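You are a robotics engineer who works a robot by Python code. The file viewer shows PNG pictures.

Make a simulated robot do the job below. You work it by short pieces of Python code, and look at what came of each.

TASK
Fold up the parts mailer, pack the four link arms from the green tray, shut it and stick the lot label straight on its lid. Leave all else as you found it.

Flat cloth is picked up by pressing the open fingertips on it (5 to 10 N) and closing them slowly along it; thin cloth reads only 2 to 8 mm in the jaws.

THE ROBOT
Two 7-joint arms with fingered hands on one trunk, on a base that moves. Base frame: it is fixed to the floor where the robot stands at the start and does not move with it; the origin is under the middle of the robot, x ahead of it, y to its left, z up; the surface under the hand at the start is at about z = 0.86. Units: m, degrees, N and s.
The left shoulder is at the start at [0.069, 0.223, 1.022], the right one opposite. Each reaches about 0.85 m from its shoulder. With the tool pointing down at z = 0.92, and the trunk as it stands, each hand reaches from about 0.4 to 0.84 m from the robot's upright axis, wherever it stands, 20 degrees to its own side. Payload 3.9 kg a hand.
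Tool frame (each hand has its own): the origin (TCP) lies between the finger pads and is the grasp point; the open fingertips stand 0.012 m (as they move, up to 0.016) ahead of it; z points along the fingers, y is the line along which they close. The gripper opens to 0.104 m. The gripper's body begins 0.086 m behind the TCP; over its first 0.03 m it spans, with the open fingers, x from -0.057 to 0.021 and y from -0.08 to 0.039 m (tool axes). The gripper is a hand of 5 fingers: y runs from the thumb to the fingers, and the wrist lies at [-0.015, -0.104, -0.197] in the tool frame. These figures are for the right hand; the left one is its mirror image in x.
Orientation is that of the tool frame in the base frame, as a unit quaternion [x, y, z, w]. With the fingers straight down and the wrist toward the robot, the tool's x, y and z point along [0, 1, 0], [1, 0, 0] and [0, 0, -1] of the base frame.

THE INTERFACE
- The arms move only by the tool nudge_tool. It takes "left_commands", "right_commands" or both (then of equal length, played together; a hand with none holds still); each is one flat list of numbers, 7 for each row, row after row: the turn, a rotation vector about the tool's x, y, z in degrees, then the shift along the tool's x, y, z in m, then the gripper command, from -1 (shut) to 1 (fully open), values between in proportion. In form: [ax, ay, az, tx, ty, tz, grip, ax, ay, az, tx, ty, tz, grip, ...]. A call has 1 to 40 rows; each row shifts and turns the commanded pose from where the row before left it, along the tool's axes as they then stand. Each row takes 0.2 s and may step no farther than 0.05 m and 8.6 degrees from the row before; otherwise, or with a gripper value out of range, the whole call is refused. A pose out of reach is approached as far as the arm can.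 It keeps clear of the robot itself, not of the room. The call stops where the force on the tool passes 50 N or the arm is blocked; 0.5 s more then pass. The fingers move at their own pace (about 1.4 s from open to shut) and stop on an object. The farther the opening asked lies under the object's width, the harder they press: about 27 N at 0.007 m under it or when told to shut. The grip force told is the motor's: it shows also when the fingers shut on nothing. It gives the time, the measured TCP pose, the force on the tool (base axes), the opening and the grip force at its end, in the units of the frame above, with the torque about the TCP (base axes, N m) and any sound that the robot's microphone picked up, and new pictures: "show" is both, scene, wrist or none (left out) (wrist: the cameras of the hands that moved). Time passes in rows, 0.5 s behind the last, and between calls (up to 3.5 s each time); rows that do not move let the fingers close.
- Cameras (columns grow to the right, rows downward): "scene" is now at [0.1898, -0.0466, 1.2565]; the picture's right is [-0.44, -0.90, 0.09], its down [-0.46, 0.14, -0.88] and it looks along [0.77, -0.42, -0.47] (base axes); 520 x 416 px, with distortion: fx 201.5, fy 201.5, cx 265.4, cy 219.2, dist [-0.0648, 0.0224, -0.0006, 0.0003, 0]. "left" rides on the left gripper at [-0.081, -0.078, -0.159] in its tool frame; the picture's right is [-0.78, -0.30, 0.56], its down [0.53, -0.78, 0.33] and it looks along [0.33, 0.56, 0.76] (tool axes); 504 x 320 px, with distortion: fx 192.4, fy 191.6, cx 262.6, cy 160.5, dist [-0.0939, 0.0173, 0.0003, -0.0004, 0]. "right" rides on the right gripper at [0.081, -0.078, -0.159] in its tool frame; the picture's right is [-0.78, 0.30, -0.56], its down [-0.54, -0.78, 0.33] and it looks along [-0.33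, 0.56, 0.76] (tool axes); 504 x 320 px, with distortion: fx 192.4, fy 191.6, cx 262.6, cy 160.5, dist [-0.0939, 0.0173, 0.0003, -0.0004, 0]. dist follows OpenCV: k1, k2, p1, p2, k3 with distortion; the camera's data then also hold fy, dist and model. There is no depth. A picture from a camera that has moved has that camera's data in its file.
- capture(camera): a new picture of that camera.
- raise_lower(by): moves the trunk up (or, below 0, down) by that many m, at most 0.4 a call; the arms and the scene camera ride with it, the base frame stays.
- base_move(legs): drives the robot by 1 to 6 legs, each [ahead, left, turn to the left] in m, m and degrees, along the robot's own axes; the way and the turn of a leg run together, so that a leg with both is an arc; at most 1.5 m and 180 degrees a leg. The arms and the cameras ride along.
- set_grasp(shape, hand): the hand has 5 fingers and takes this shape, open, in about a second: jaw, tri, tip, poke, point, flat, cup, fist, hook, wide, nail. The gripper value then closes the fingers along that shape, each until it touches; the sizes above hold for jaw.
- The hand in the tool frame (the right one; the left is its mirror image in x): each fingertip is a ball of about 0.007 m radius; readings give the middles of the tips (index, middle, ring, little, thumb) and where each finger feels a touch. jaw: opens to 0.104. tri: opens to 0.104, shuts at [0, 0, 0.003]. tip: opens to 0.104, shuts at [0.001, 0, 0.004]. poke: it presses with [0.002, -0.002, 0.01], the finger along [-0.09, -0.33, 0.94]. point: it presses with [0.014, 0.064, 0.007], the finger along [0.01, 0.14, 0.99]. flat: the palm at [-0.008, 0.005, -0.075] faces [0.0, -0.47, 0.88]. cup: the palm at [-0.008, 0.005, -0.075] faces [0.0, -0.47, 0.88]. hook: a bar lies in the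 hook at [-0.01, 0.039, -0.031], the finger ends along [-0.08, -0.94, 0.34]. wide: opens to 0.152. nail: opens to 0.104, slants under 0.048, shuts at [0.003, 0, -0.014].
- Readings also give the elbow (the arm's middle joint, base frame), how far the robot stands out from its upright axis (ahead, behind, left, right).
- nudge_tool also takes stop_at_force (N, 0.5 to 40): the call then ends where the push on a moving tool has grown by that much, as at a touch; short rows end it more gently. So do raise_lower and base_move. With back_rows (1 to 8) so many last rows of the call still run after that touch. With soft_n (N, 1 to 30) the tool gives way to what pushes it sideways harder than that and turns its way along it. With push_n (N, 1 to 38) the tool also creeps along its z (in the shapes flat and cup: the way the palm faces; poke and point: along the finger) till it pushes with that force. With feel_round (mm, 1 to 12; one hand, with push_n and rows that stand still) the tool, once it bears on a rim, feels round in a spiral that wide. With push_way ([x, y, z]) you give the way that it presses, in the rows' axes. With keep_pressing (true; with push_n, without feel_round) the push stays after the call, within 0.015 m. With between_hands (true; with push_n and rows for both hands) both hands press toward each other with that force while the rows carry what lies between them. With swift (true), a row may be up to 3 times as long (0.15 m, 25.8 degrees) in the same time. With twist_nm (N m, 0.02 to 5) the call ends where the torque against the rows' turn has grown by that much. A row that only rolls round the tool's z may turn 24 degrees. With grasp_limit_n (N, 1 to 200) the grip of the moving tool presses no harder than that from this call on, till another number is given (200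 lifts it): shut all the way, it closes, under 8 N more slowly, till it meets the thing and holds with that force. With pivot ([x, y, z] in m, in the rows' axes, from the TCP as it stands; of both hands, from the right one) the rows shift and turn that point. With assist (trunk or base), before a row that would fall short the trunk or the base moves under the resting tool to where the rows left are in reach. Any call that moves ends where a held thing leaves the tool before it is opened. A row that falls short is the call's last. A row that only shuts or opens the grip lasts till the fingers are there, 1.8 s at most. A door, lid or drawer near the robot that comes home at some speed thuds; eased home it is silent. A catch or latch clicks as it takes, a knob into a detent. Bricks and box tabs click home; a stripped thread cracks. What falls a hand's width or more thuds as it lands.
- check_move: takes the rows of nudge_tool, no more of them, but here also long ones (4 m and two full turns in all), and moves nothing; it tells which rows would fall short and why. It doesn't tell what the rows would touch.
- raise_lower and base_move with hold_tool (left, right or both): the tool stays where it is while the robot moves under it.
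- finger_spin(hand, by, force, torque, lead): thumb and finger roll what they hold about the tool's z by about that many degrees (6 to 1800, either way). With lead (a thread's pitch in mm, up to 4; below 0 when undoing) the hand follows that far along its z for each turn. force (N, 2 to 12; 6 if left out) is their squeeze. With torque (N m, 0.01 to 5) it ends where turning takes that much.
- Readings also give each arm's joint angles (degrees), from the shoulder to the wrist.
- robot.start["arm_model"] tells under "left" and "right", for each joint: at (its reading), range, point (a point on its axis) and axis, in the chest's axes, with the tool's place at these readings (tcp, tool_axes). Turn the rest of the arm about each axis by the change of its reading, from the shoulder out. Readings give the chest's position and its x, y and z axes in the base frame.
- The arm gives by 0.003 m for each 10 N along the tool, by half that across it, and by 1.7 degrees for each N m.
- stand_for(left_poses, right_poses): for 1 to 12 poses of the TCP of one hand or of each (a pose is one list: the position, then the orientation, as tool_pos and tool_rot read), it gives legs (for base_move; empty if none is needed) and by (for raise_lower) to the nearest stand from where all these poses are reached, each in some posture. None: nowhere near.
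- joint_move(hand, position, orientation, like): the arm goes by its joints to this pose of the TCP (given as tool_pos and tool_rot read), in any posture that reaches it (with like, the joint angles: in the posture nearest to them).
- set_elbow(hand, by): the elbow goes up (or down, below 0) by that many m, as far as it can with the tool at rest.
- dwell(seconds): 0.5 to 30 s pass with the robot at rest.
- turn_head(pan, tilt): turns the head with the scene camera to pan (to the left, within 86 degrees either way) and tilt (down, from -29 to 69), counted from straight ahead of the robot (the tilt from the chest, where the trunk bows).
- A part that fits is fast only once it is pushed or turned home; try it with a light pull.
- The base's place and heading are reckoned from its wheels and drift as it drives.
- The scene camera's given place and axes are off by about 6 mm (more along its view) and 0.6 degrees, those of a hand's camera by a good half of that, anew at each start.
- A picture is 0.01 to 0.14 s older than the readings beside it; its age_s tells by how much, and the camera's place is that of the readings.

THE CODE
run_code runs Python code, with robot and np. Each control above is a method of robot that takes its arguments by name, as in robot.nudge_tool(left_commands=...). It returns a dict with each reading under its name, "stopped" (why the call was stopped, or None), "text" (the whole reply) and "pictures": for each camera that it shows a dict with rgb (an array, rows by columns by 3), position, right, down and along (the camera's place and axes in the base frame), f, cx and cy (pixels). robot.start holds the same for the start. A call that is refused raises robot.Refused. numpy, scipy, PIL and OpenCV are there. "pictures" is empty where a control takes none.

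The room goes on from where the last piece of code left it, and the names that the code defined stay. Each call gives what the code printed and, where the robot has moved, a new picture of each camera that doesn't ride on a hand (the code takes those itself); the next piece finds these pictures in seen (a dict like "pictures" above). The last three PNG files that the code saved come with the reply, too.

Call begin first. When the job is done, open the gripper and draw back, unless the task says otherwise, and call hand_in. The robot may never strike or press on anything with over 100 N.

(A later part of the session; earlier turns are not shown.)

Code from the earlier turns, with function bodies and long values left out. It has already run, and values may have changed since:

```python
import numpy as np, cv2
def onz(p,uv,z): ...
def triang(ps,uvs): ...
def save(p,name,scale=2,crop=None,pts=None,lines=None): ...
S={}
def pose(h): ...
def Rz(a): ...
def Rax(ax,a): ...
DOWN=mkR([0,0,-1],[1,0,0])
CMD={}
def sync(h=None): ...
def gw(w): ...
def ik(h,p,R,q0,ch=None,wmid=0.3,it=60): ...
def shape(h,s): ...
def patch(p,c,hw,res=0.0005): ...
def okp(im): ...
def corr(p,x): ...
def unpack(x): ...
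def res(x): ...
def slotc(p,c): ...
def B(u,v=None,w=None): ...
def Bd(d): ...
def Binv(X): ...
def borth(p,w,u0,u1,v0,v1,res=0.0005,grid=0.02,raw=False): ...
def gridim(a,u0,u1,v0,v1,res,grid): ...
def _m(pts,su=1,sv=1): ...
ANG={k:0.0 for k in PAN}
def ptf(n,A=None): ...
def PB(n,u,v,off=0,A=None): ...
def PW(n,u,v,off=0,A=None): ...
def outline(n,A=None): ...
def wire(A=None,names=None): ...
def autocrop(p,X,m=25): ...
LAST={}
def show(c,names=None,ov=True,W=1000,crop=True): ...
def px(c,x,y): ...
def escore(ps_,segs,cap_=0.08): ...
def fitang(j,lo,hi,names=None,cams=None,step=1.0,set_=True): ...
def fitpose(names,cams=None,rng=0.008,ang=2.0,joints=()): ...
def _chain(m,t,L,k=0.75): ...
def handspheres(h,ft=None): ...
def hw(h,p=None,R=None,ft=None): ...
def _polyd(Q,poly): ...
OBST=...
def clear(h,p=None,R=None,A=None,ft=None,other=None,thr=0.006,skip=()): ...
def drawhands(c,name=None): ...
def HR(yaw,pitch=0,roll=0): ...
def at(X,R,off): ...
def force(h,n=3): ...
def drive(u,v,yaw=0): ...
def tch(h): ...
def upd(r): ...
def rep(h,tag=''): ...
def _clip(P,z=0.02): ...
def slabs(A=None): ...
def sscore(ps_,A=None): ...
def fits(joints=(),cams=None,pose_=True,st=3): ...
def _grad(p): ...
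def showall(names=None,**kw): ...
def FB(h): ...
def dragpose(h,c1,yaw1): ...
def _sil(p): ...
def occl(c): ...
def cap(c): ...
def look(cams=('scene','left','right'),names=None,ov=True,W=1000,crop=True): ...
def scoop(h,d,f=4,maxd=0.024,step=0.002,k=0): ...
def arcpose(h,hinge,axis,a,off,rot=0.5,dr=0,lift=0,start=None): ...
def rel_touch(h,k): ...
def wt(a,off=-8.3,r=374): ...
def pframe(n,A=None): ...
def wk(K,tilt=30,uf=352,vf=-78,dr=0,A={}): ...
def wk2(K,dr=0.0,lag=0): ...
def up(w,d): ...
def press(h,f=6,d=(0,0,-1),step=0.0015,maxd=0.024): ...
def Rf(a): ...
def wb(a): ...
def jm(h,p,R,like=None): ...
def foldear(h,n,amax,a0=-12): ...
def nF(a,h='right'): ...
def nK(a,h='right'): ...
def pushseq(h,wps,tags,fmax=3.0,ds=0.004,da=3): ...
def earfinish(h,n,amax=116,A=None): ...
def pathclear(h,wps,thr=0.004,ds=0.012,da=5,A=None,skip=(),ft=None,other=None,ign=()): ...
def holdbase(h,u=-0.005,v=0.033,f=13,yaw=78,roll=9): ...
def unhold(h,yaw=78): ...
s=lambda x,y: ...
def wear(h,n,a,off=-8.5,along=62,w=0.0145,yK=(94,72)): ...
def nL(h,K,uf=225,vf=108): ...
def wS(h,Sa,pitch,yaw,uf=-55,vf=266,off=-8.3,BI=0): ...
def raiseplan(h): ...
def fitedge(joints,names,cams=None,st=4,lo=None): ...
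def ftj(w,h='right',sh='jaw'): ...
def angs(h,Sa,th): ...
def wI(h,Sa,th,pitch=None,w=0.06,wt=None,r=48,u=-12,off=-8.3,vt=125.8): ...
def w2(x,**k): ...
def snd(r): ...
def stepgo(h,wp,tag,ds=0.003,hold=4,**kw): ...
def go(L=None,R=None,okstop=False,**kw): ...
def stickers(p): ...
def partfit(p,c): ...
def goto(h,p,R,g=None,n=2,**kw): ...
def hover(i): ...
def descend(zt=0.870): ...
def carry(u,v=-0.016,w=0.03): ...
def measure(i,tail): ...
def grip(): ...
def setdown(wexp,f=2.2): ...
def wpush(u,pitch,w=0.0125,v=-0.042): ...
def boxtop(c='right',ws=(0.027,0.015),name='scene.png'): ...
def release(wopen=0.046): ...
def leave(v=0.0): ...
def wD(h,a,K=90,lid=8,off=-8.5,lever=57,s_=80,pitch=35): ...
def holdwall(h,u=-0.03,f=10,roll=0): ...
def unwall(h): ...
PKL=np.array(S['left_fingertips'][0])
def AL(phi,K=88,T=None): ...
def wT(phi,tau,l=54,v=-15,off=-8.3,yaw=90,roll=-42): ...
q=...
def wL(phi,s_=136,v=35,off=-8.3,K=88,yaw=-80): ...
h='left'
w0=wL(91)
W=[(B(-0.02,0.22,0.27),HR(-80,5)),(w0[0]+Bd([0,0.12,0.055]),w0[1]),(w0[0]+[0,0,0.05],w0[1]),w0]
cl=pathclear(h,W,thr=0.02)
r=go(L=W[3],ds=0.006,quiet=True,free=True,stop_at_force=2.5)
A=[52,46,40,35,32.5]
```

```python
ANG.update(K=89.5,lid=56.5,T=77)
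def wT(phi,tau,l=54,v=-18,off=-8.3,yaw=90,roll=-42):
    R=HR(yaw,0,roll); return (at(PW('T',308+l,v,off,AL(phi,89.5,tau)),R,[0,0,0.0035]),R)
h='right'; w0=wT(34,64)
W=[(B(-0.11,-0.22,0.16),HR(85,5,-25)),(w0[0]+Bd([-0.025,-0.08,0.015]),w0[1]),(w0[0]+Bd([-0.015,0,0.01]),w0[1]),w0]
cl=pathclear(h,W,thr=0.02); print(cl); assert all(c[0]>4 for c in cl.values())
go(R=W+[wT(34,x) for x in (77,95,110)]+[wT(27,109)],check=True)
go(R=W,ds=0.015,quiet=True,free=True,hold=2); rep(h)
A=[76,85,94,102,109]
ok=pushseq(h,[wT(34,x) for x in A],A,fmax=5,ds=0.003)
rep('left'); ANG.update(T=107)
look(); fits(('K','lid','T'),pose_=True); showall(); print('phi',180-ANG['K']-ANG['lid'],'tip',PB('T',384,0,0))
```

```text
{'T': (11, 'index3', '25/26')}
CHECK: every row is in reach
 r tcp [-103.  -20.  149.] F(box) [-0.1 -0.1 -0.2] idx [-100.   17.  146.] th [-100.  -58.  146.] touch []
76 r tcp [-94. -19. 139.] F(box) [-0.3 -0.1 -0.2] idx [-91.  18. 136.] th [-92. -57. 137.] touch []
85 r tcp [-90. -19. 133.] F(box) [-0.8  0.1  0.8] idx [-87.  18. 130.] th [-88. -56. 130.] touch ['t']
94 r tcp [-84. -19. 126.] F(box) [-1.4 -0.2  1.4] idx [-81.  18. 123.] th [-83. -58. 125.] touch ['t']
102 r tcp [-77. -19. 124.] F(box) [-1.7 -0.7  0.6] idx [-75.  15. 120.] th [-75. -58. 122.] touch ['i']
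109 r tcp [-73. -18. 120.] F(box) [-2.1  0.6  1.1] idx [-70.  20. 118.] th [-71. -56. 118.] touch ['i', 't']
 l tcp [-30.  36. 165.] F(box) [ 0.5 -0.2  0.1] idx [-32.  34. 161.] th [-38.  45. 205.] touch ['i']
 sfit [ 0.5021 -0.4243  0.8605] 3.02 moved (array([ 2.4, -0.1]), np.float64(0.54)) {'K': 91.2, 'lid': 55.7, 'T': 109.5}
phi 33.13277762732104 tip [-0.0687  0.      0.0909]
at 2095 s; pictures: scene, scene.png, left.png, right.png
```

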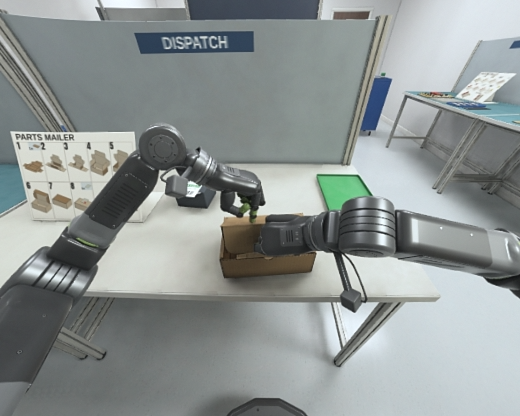

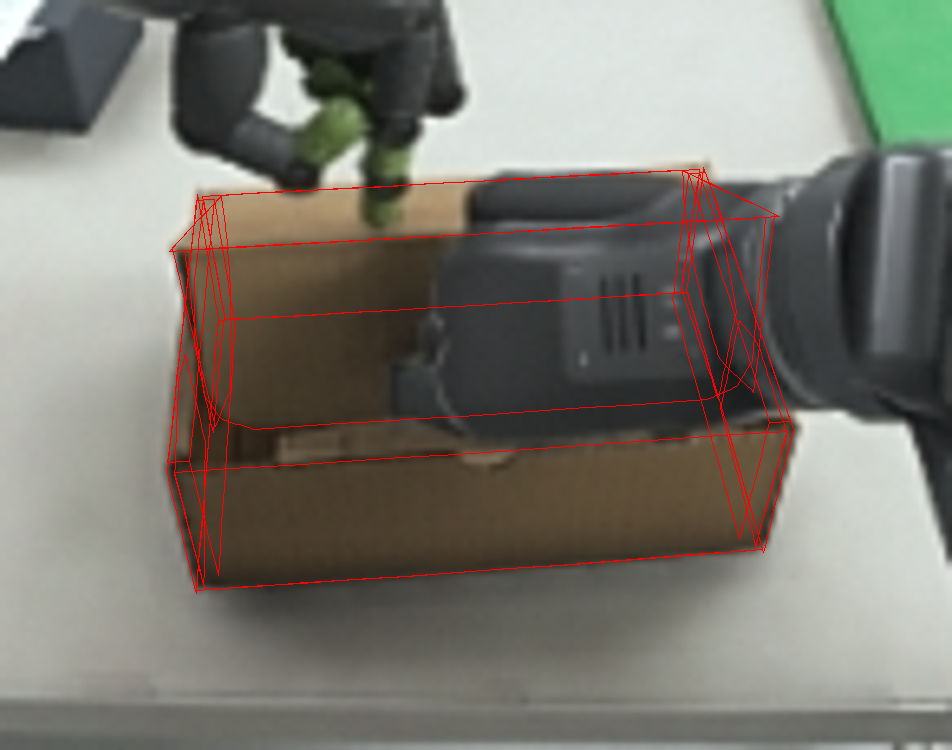

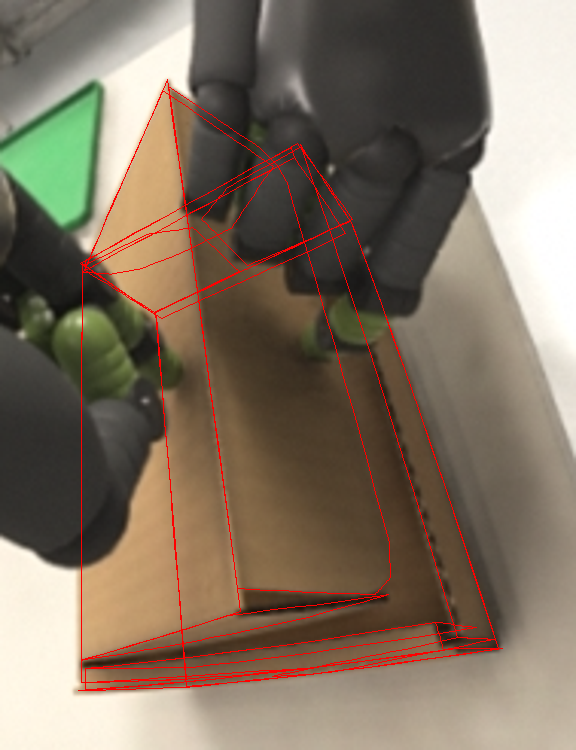

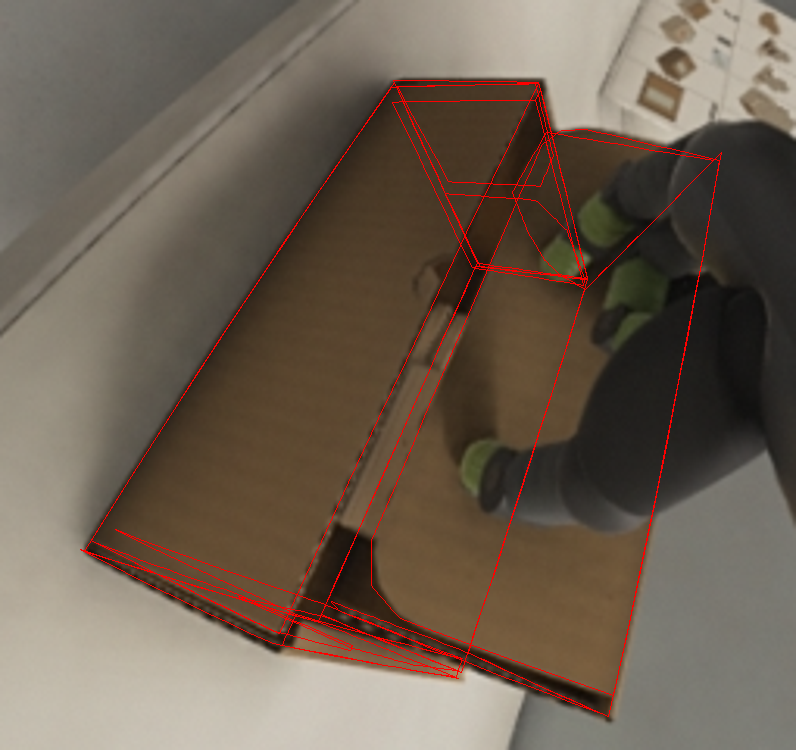

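```python
pl,Rl=CMD['left']; pr,Rr=CMD['right']
dL=wL(25,K=89.5,s_=134)[0]-wL(32.5,K=89.5,s_=134)[0]
for f in (0.5,1.0):
    go(L=(pl+f*dL,Rl,None,3),R=(pr+f*Bd([-0.001,0,-0.014]),Rr,None,3),quiet=True,hold=3); rep('left'); rep('right')
    assert np.linalg.norm(FB('left'))<5
ANG.update(AL(26,90,107))
look(); fits(('K','lid','T'),pose_=True); showall(); print('phi',180-ANG['K']-ANG['lid'],'tip',PB('T',384,0,0))
```

```text
l tcp [-38.  38. 159.] F(box) [ 1.1 -0.5  1.4] idx [-39.  37. 156.] th [-45.  47. 199.] touch ['i']
 r tcp [-76. -18. 113.] F(box) [-2.5  0.4 -0.3] idx [-73.  18. 111.] th [-74. -56. 111.] touch ['i', 't']
 l tcp [-42.  36. 151.] F(box) [0.6 0.  1.8] idx [-44.  37. 150.] th [-49.  45. 191.] touch ['i']
 r tcp [-76. -17. 105.] F(box) [-2.5 -0.9 -0.1] idx [-73.  20. 103.] th [-74. -55. 103.] touch ['i', 't']
 sfit [ 0.5019 -0.4247  0.8605] 2.99 moved (array([-0.2, -0.4]), np.float64(-0.03)) {'K': 90.9, 'lid': 63.5, 'T': 111.1}
phi 25.686461962852718 tip [-0.0659  0.      0.072 ]
at 2098 s; pictures: scene, scene.png, left.png, right.png
```

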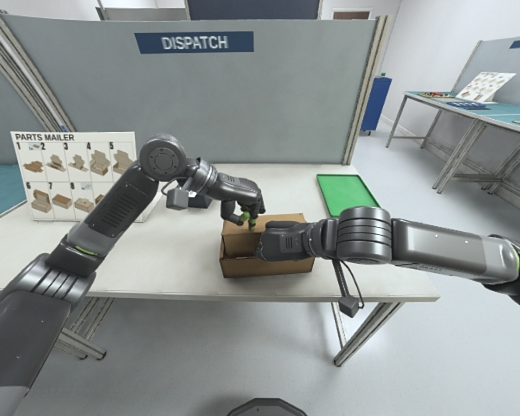

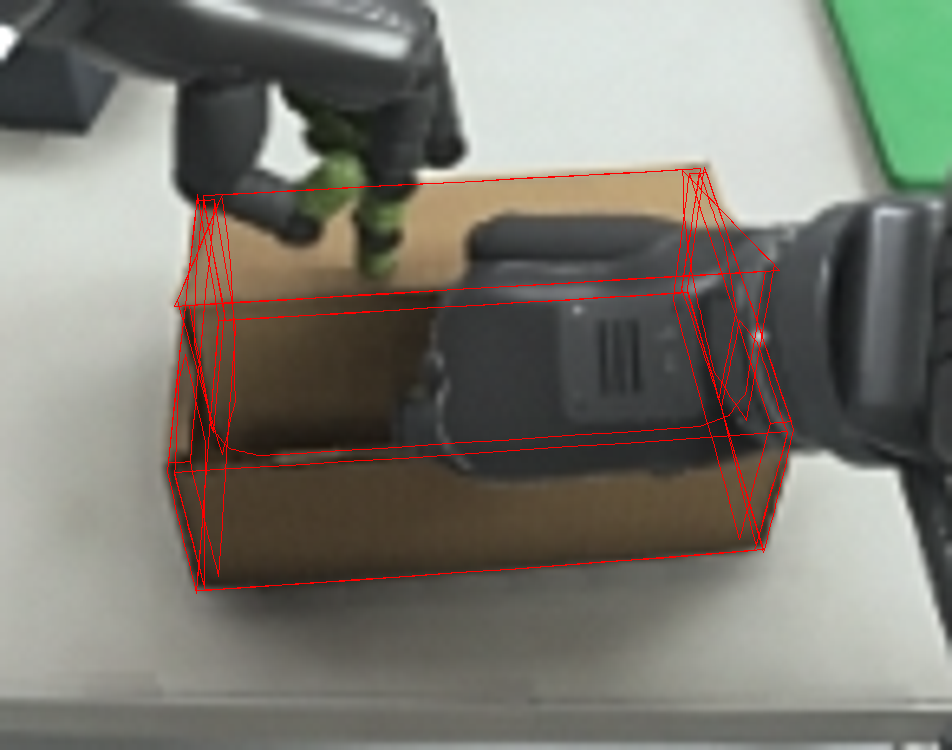

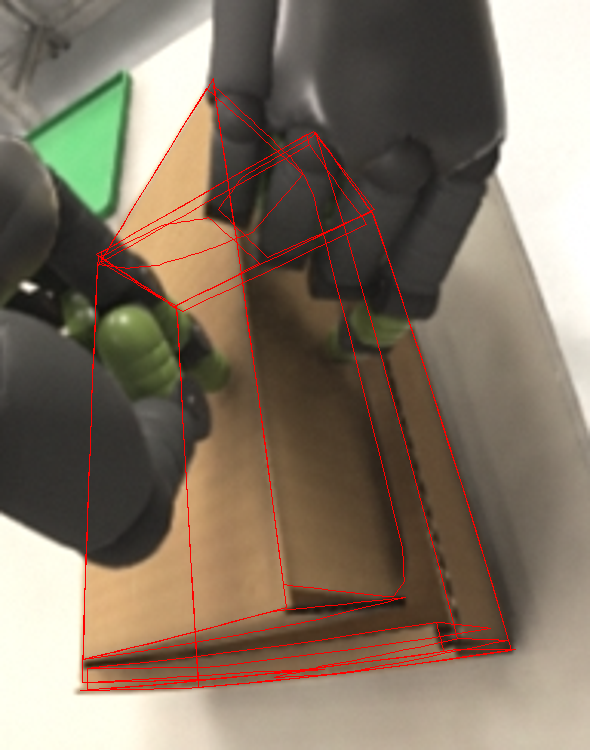

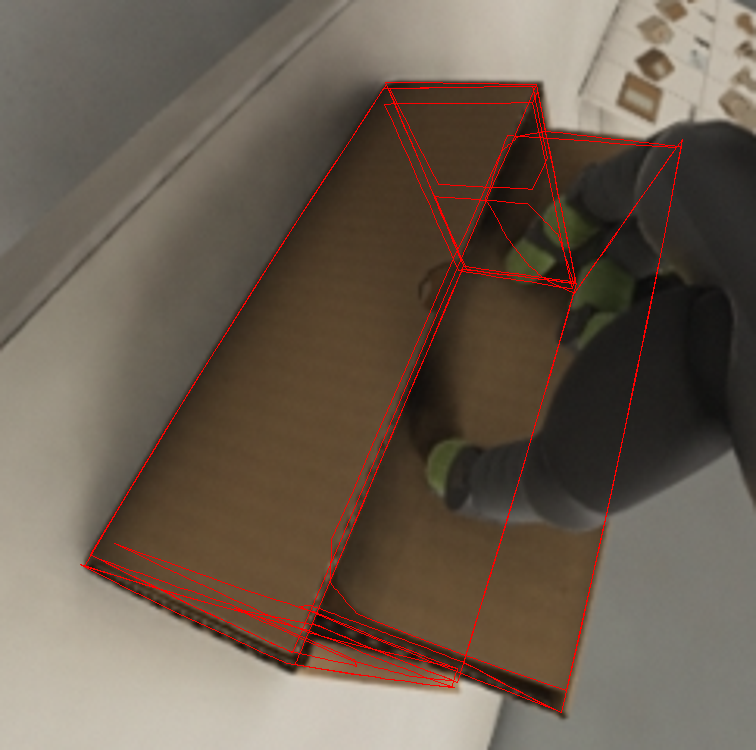

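```python
pl,Rl=CMD['left']; pr,Rr=CMD['right']
dL=wL(22.5,K=89.5,s_=134)[0]-wL(25,K=89.5,s_=134)[0]
go(L=(pl+dL,Rl,None,3),R=(pr+Bd([-0.003,0,-0.003]),Rr,None,3),quiet=True,hold=2); rep('left')
pr,Rr=CMD['right']
go(R=[(pr+Bd([-0.010,0,0.002]),Rr),(pr+Bd([-0.022,0,0.008]),Rr)],ds=0.003,quiet=True,hold=2); rep('right'); rep('left')
W=[(pr+Bd([-0.035,-0.06,0.03]),Rr),(B(-0.08,-0.23,0.13),HR(80,10,-15))]
go(R=W,ds=0.015,quiet=True,free=True)
h='left'; A=[19,15,11,7,4]
ok=pushseq(h,[wL(x,K=90,s_=132,v=30) for x in A],A,fmax=7,ds=0.003)
ANG.update(AL(5,89.5,92))
look(); fits(('K','lid'),pose_=True); showall(); print('phi',180-ANG['K']-ANG['lid'])
```

```text
l tcp [-44.  39. 146.] F(box) [0.2 0.3 2. ] idx [-46.  34. 143.] th [-52.  47. 186.] touch ['i']
 r tcp [-100.  -17.  111.] F(box) [ 0.1 -0.1 -0.2] idx [-95.  20. 108.] th [-98. -54. 109.] touch []
 l tcp [-44.  39. 145.] F(box) [0.2 0.5 0.3] idx [-45.  36. 143.] th [-52.  47. 185.] touch []
19 l tcp [-43.  31. 138.] F(box) [0.3 0.3 1.4] idx [-45.  30. 135.] th [-51.  39. 178.] touch ['i']
15 l tcp [-46.  30. 129.] F(box) [ 0.  -0.2  1.2] idx [-48.  30. 127.] th [-53.  38. 169.] touch ['i']
11 l tcp [-49.  29. 119.] F(box) [-0.  -0.3  1.2] idx [-54.  38. 119.] th [-56.  38. 159.] touch ['i']
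7 l tcp [-52.  31. 110.] F(box) [0.3 0.2 0.9] idx [-55.  33. 108.] th [-59.  40. 149.] touch ['i']
4 l tcp [-52.  31. 104.] F(box) [-0.1  0.3  1.2] idx [-54.  29. 101.] th [-61.  39. 144.] touch ['i']
 sfit [ 0.504  -0.425   0.8605] 2.82 moved (array([ 2.1, -0.4]), np.float64(-0.17)) {'K': 91.8, 'lid': 83.0}
phi 5.2214473923657465
at 2114 s; pictures: scene, scene.png, left.png, right.png
```

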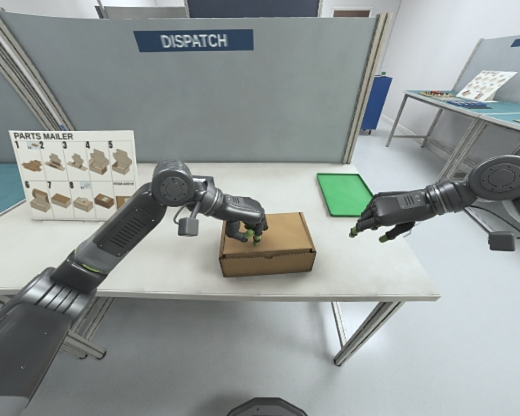

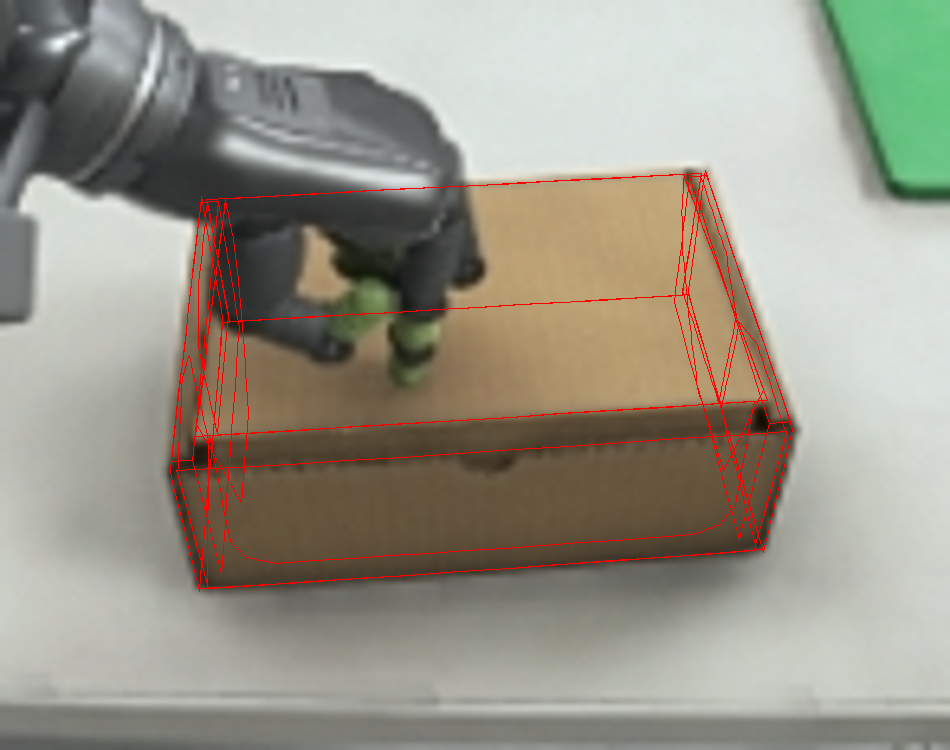

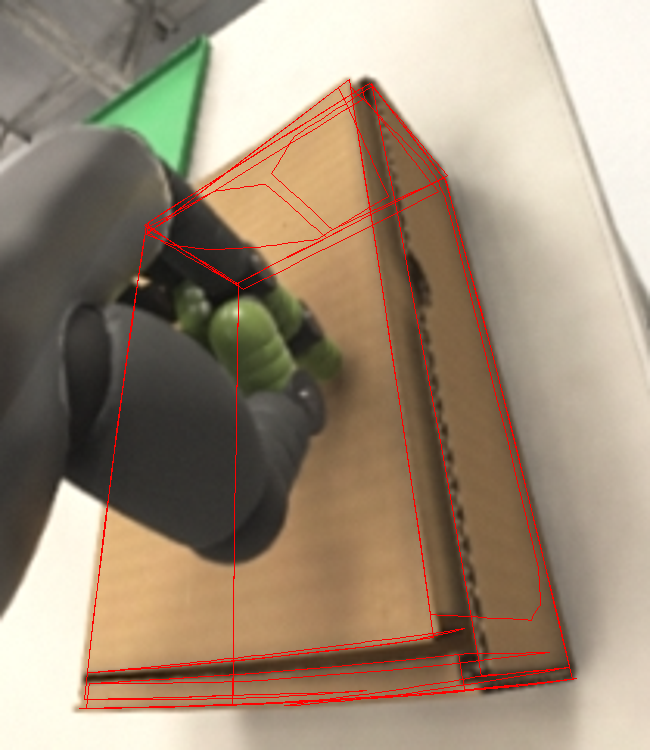

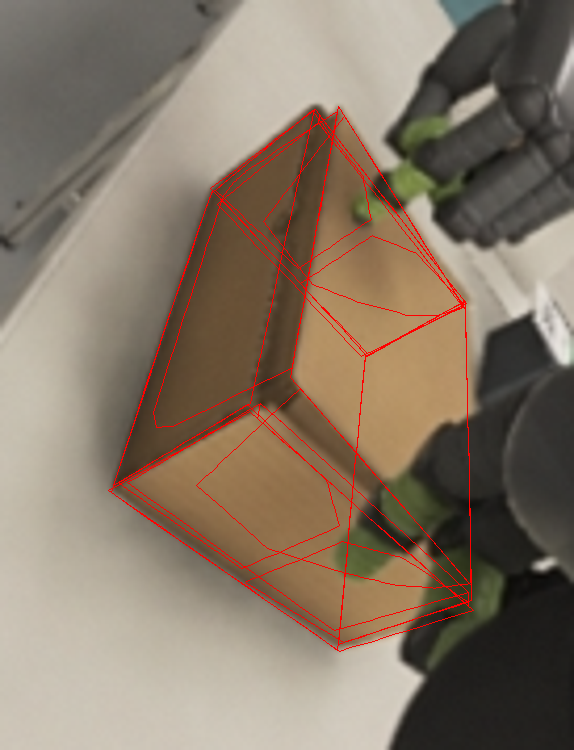

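```python
for i in range(12):
    r=go(L=(CMD[h][0]+[0,0,-0.002],None),hold=3,quiet=True); rep(h,str(i))
    if FB(h)[2]>5.5: break
look(); ANG.update(AL(0,90,88)); fits(('K','lid'),pose_=True); print('phi',180-ANG['K']-ANG['lid'])
for i in range(6):
    r=go(L=(CMD[h][0]+[0,0,0.003],None),hold=3,quiet=True,okstop=True); rep(h,'up%d'%i)
go(L=[(CMD[h][0]+[0,0,0.02],None),(B(-0.05,0.23,0.13),HR(-78,12))],ds=0.015,quiet=True,free=True,hold=3)
look(); fits(('K','lid'),pose_=True); print('phi',180-ANG['K']-ANG['lid']); showall(['F','lid','SL','SR','BL','BR'])
```

```text
0 l tcp [-53.  30. 103.] F(box) [ 0.4 -0.   0.7] idx [-55.  28. 100.] th [-62.  38. 143.] touch ['i']
1 l tcp [-54.  30. 101.] F(box) [-0.   0.1  1. ] idx [-56.  30.  98.] th [-62.  38. 141.] touch []
2 l tcp [-53.  32.  98.] F(box) [-0.3  0.3  0.9] idx [-55.  32.  95.] th [-62.  40. 139.] touch ['i']
3 l tcp [-53.  30.  98.] F(box) [0.3 0.1 0.5] idx [-56.  30.  94.] th [-62.  38. 138.] touch ['i']
4 l tcp [-54.  31.  95.] F(box) [-0.3  0.6  1. ] idx [-56.  29.  93.] th [-62.  39. 135.] touch []
5 l tcp [-53.  30.  92.] F(box) [0.  0.4 0.7] idx [-56.  30.  89.] th [-61.  39. 132.] touch []
6 l tcp [-54.  31.  89.] F(box) [-0.1 -0.1  0.7] idx [-56.  30.  86.] th [-62.  40. 130.] touch ['i']
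7 l tcp [-53.  30.  89.] F(box) [ 0.1 -0.   2.7] idx [-55.  29.  86.] th [-62.  38. 130.] touch ['i']
8 l tcp [-53.  30.  90.] F(box) [0.2 1.  6.7] idx [-55.  29.  88.] th [-62.  39. 130.] touch ['i']
 sfit [ 0.504  -0.4247  0.8605] 2.85 moved (array([0. , 0.3]), np.float64(0.03)) {'K': 92.4, 'lid': 88.7}
phi -1.1458590322077526
up0 l tcp [-53.  30.  90.] F(box) [-0.1  0.2  1.6] idx [-55.  28.  88.] th [-62.  38. 130.] touch ['i']
up1 l tcp [-52.  31.  94.] F(box) [-0.2 -0.2  0.2] idx [-55.  31.  91.] th [-61.  39. 134.] touch []
up2 l tcp [-54.  30.  95.] F(box) [ 0.1 -0.1 -0.1] idx [-57.  29.  91.] th [-63.  38. 135.] touch []
up3 l tcp [-54.  30.  99.] F(box) [-0.   0.3  0.3] idx [-56.  28.  96.] th [-62.  38. 139.] touch []
up4 l tcp [-54.  29. 101.] F(box) [ 0.2  0.4 -0. ] idx [-56.  28.  98.] th [-62.  37. 141.] touch []
up5 l tcp [-54.  31. 105.] F(box) [ 0.  -0.   0.1] idx [-56.  29. 102.] th [-62.  39. 146.] touch []
 sfit [ 0.5041 -0.4235  0.8605] 2.88 moved (array([0.1, 1.1]), np.float64(0.03)) {'K': 92.7, 'lid': 87.4}
phi -0.019305818974459044
at 2134 s; pictures: scene, scene.png, left.png, right.png
```

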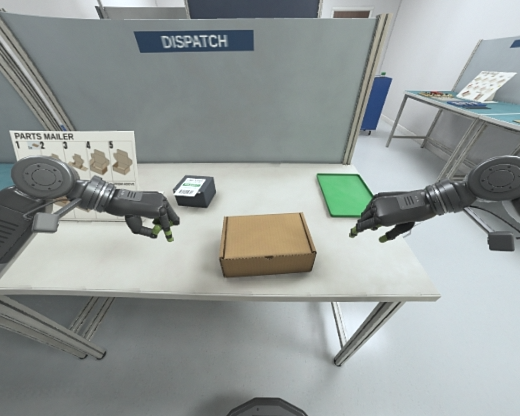

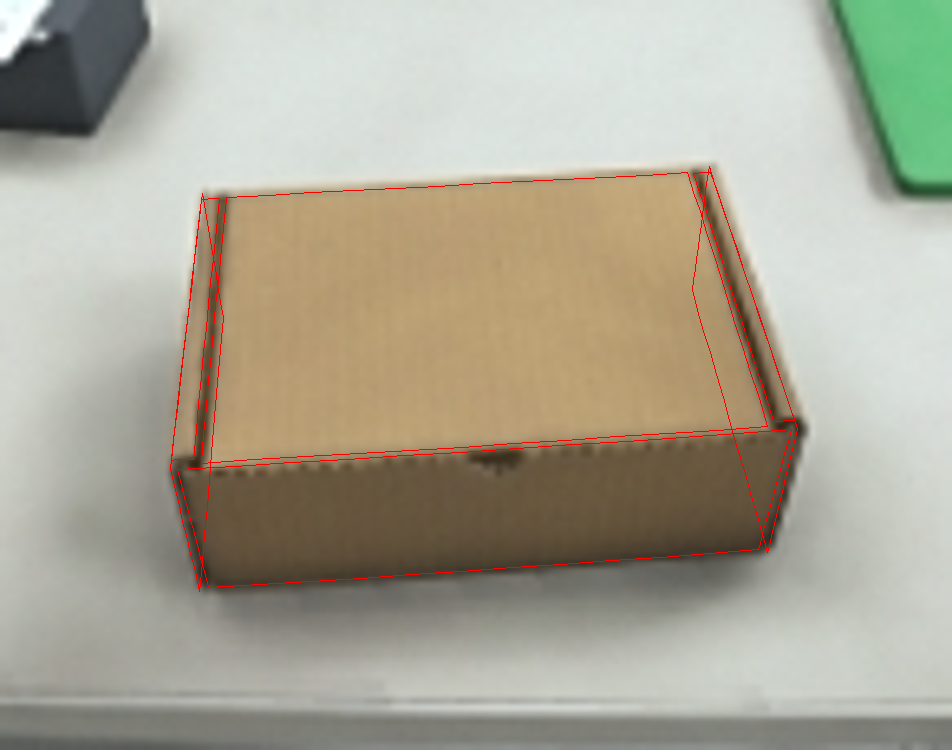

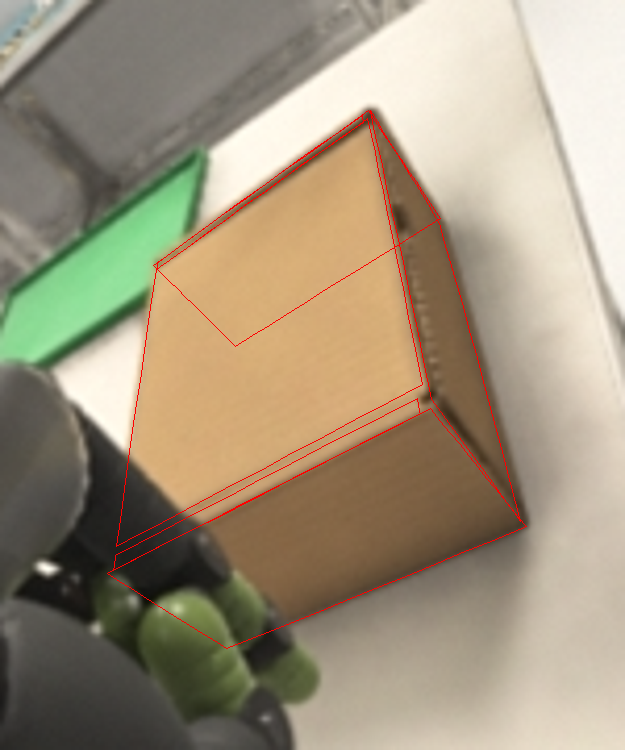

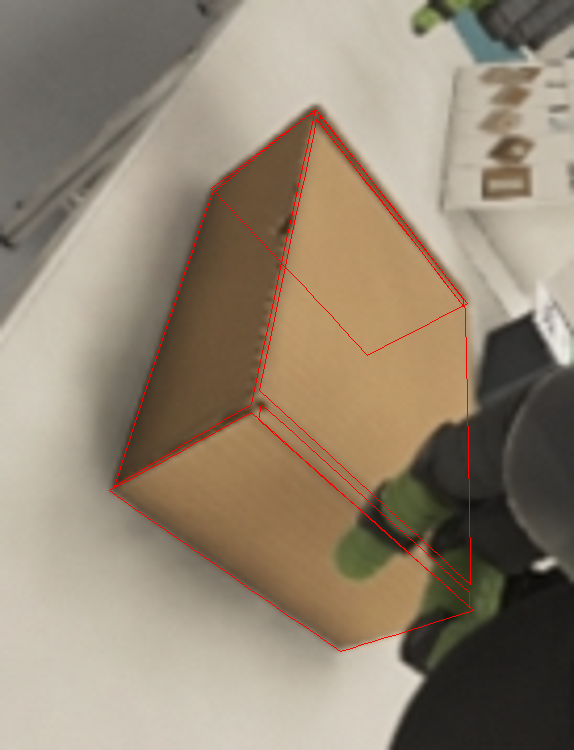

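```python
ANG.update(K=90,lid=90,T=88,DL=92,DR=91,F=88.5)
W=[(np.array([0.47,-0.12,1.03]),Rz(-30)*DOWN),(np.array([0.52,-0.07,1.02]),Rz(-5)*DOWN)]
print(pathclear('left',W,thr=0.03)); go(L=W,ds=0.025,quiet=True,free=True)
go(R=(B(-0.10,-0.30,0.15),HR(70,10)),quiet=True,free=True)
shape('left','tip')
r=upd(robot.base_move(legs=[[0.08,0.06,0]],stop_at_force=6)); sync(); print(r['stopped'],S['robot x, y, heading'],pose('left')[0],pose('right')[0])
r=upd(robot.turn_head(pan=20,tilt=33))
look(); fits((),pose_=True); 
save(LAST['scene'],'scene.png',2); save(LAST['left'],'left.png',2)
```

```text
{}
None [0.0659, -0.3595, -2.3] [ 0.6005 -0.015   1.0209] [ 0.4998 -0.6702  1.0086]
 sfit [ 0.5014 -0.4268  0.8605] 2.82 moved (array([-2.9, -3.1]), np.float64(-0.06)) {}
at 2142 s; pictures: scene, right.png, scene.png, left.png
```

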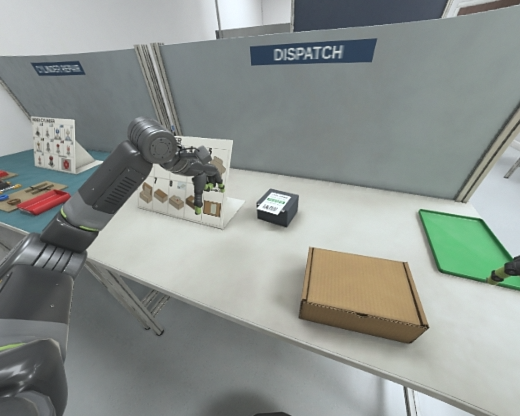

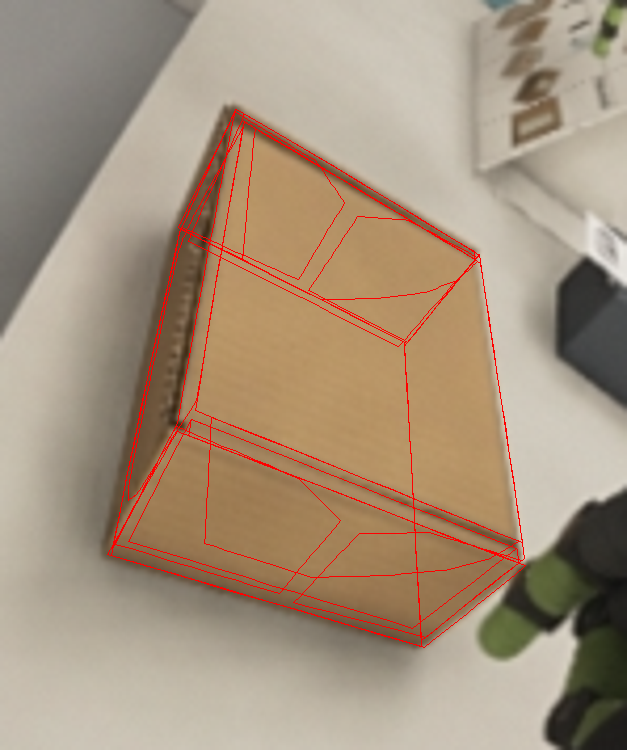

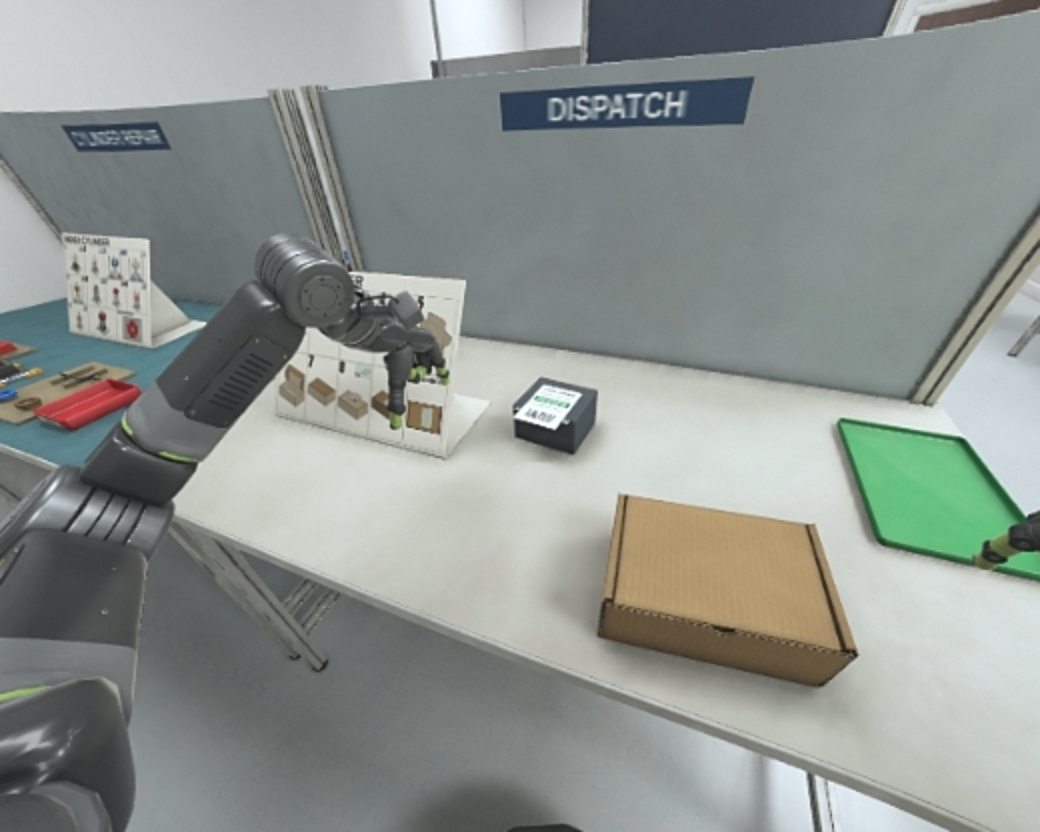

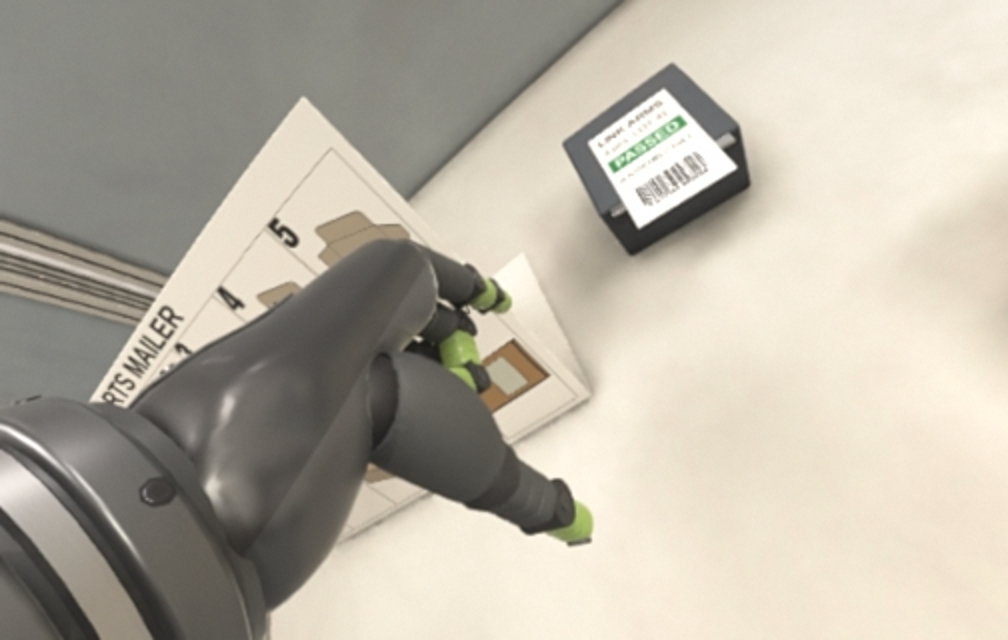

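```python
LP=[LAST['left']]
Rv=Rz(-7)*DOWN
views=[(np.array([0.60,-0.09,1.02]),Rv),(np.array([0.68,-0.09,1.0]),Rv),(np.array([0.66,-0.10,0.99]),Rz(-7)*Rax([0,1,0],-30)*DOWN),(np.array([0.62,-0.10,0.96]),Rz(-7)*Rax([0,1,0],-55)*DOWN)]
print(pathclear('left',views,thr=0.03)); go(L=views,check=True)
```

```text
{'card': (26, 'little1', '13/25')}
CHECK: every row is in reach
at 2142 s; pictures: scene
```

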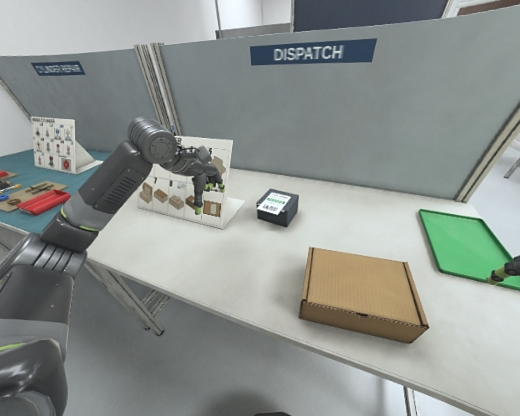

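```python
for w in views:
    go(L=w,ds=0.02,quiet=True,free=True,hold=3); LP.append(cap('left'))
Dc=np.array([[0.69,-0.09,0.94],[0.86,-0.09,0.94],[0.86,-0.22,0.94],[0.69,-0.22,0.94],[0.72,-0.2,0.86]])
for i,nm in ((2,'a.png'),(3,'b.png'),(4,'c.png')):
    p=LP[i]; cr=autocrop(p,Dc,8); sc=min(1000/(cr[2]-cr[0]),750/(cr[3]-cr[1])); p['cr']=cr;p['sc']=sc; save(p,nm,sc,cr); print(i,p['position'],cr,sc)
```

```text
2 [ 0.5941 -0.1602  1.1514] (235, 56, 386, 205) 5.033557046979865
3 [ 0.5127 -0.1627  1.0824] (258, 104, 383, 219) 6.521739130434782
4 [ 0.4441 -0.1548  0.9855] (269, 132, 384, 204) 8.695652173913043
at 2150 s; pictures: scene, a.png, b.png, c.png
```

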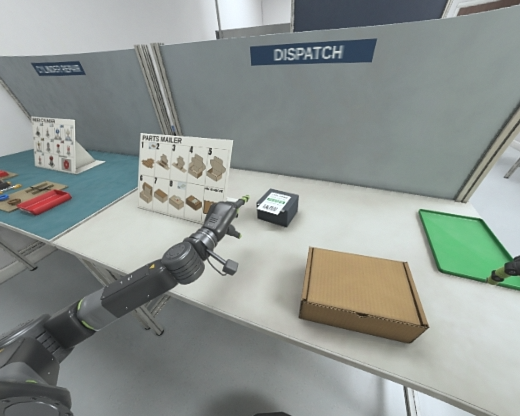

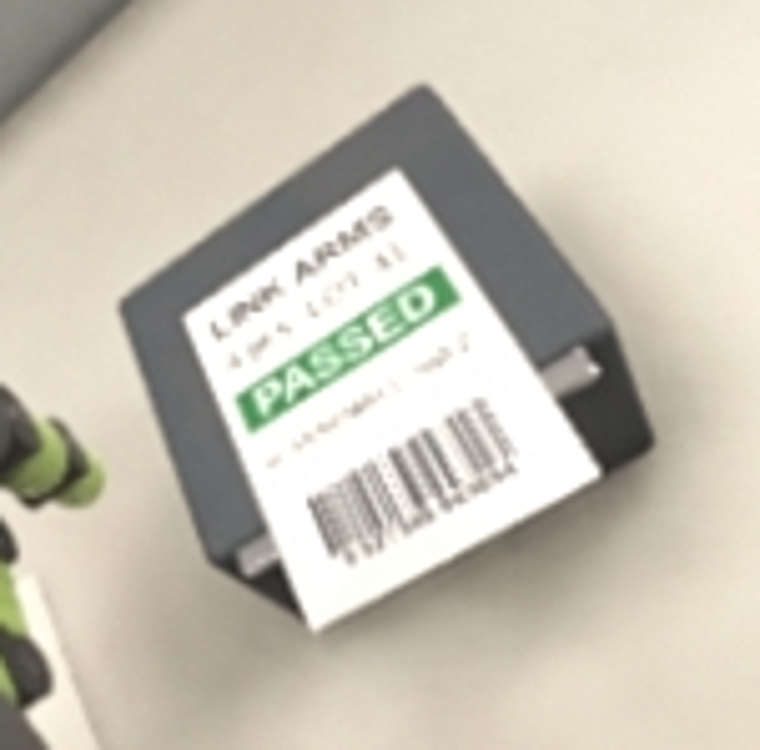

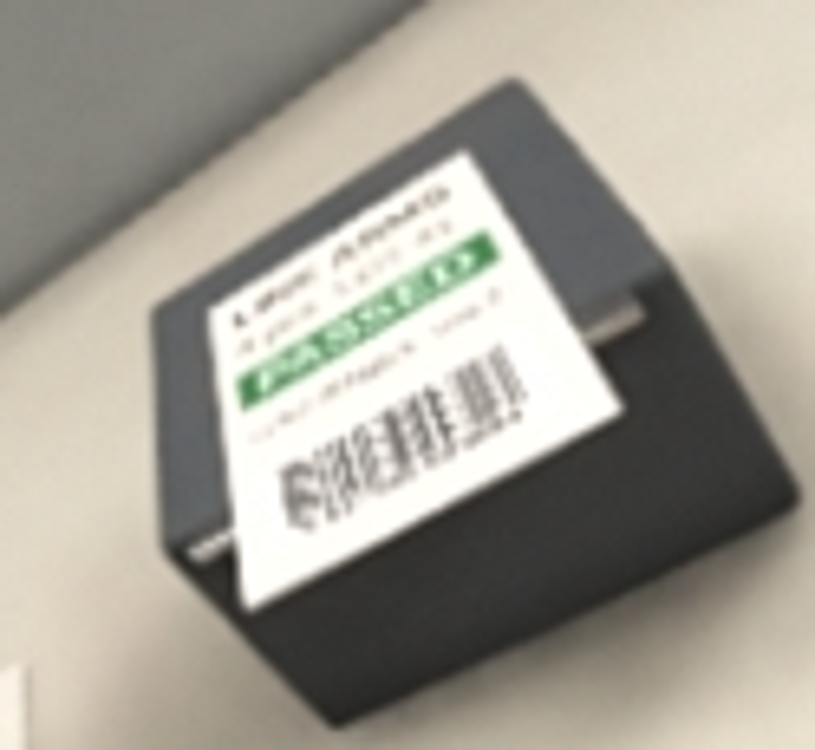

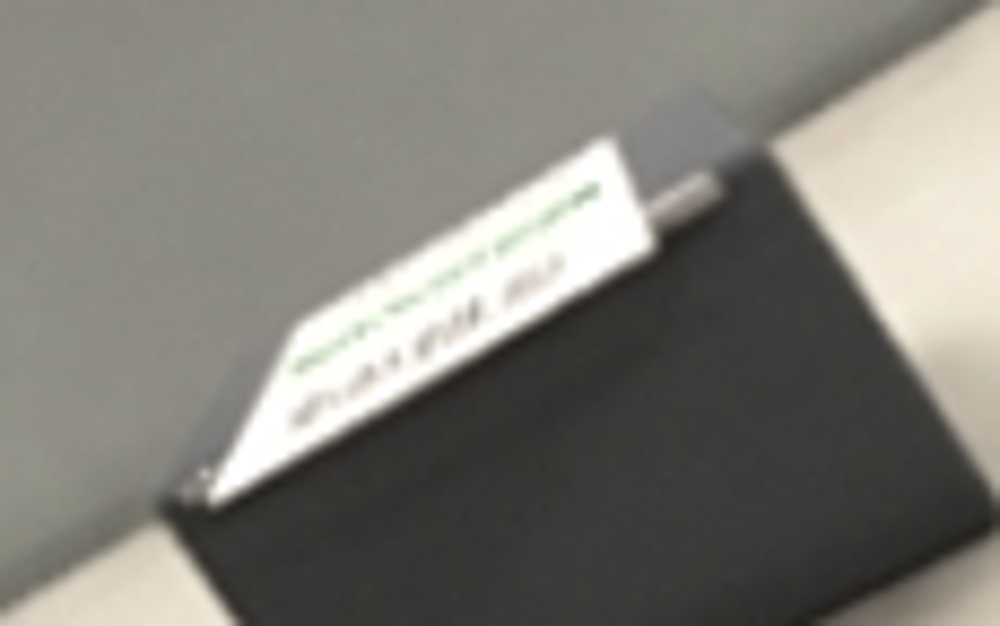

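```python
def unc(p,xy): return (xy[0]/p['sc']+p['cr'][0]-.5, xy[1]/p['sc']+p['cr'][1]-.5)
C2=[(184,318),(398,167),(602,472),(313,633)]
C3=[(208,310),(466,149),(626,408),(246,612)]
C4=[(298,322),(610,136),(657,243),(210,506)]
import inspect
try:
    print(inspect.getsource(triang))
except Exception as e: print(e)
LC=[]
for k in range(4):
    r=triang([LP[2],LP[3],LP[4]],[unc(LP[2],C2[k]),unc(LP[3],C3[k]),unc(LP[4],C4[k])])
    print(r)
for p in LP: print(np.round(p['position'],3), np.round(p['along'],2))
print(pose('left'),pose('right'))
```

```text
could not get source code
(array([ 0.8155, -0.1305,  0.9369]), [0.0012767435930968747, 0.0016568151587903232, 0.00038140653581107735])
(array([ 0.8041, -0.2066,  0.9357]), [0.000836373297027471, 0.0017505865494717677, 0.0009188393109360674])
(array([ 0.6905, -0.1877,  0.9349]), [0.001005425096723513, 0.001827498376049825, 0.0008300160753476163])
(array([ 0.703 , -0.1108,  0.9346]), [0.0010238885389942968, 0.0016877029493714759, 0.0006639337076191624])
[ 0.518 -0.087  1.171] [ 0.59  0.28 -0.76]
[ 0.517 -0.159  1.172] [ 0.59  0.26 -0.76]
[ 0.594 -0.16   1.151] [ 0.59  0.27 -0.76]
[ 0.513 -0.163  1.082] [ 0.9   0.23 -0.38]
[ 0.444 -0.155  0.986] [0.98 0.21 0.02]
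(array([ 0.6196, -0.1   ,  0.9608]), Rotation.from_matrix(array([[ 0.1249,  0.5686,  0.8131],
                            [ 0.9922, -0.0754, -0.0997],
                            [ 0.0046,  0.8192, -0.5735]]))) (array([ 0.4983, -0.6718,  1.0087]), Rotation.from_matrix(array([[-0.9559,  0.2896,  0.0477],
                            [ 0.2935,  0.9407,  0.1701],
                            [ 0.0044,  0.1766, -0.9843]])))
at 2150 s; pictures: none, as the robot has not moved
```

```python
from PIL import Image
for i,n in ((2,'a'),(3,'b'),(4,'c')):
    p=LP[i]; cr=p['cr']; sc=p['sc']
    im=Image.fromarray(p['rgb'][cr[1]:cr[3],cr[0]:cr[2]]).resize(((cr[2]-cr[0])*sc,(cr[3]-cr[1])*sc),Image.BICUBIC)
    im.save(n+'.png'); print(cr,sc)
for xy in [(243,572),(600,375)]:
    for z in (0.932,0.934):
        print(onz(LP[2],unc(LP[2],xy),z))
print(OBST)
```

```text
Traceback (most recent call last):
  File "code192", line 4, in <module>
    im=Image.fromarray(p['rgb'][cr[1]:cr[3],cr[0]:cr[2]]).resize(((cr[2]-cr[0])*sc,(cr[3]-cr[1])*sc),Image.BICUBIC)
TypeError: 'float' object cannot be interpreted as an integer
at 2150 s; pictures: none, as the robot has not moved
```

```python
for i,n in ((2,'a'),(3,'b'),(4,'c')):
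    p=LP[i]; cr=p['cr']; sc=p['sc']; print(cr,sc)
    save(p,n+'.png',sc,cr)
for xy in [(243,572),(600,375)]:
    for z in (0.932,0.934):
        print(onz(LP[2],unc(LP[2],xy),z))
print(OBST)
```

```text
(235, 56, 386, 205) 5.033557046979865
(258, 104, 383, 219) 6.521739130434782
(269, 132, 384, 204) 8.695652173913043
[[ 0.7317 -0.1016  0.932 ]]
[[ 0.7305 -0.1021  0.934 ]]
[[ 0.7121 -0.2022  0.932 ]]
[[ 0.711  -0.2018  0.934 ]]
{'disp': (array([ 0.775, -0.145,  0.895]), -7, array([0.075, 0.062, 0.04 ])), 'tray': (array([ 0.796, -0.763,  0.868]), -2, array([0.148, 0.1  , 0.009])), 'wall': (array([ 1.14, -0.2 ,  1.2 ]), -1, array([0.02, 0.8 , 0.4 ])), 'card': (array([0.785, 0.24 , 1.   ]), 0, array([0.075, 0.24 , 0.14 ])), 'card2': (array([0.75, 0.24, 0.92]), 0, array([0.1 , 0.24, 0.06]))}
at 2150 s; pictures: a.png, b.png, c.png
```

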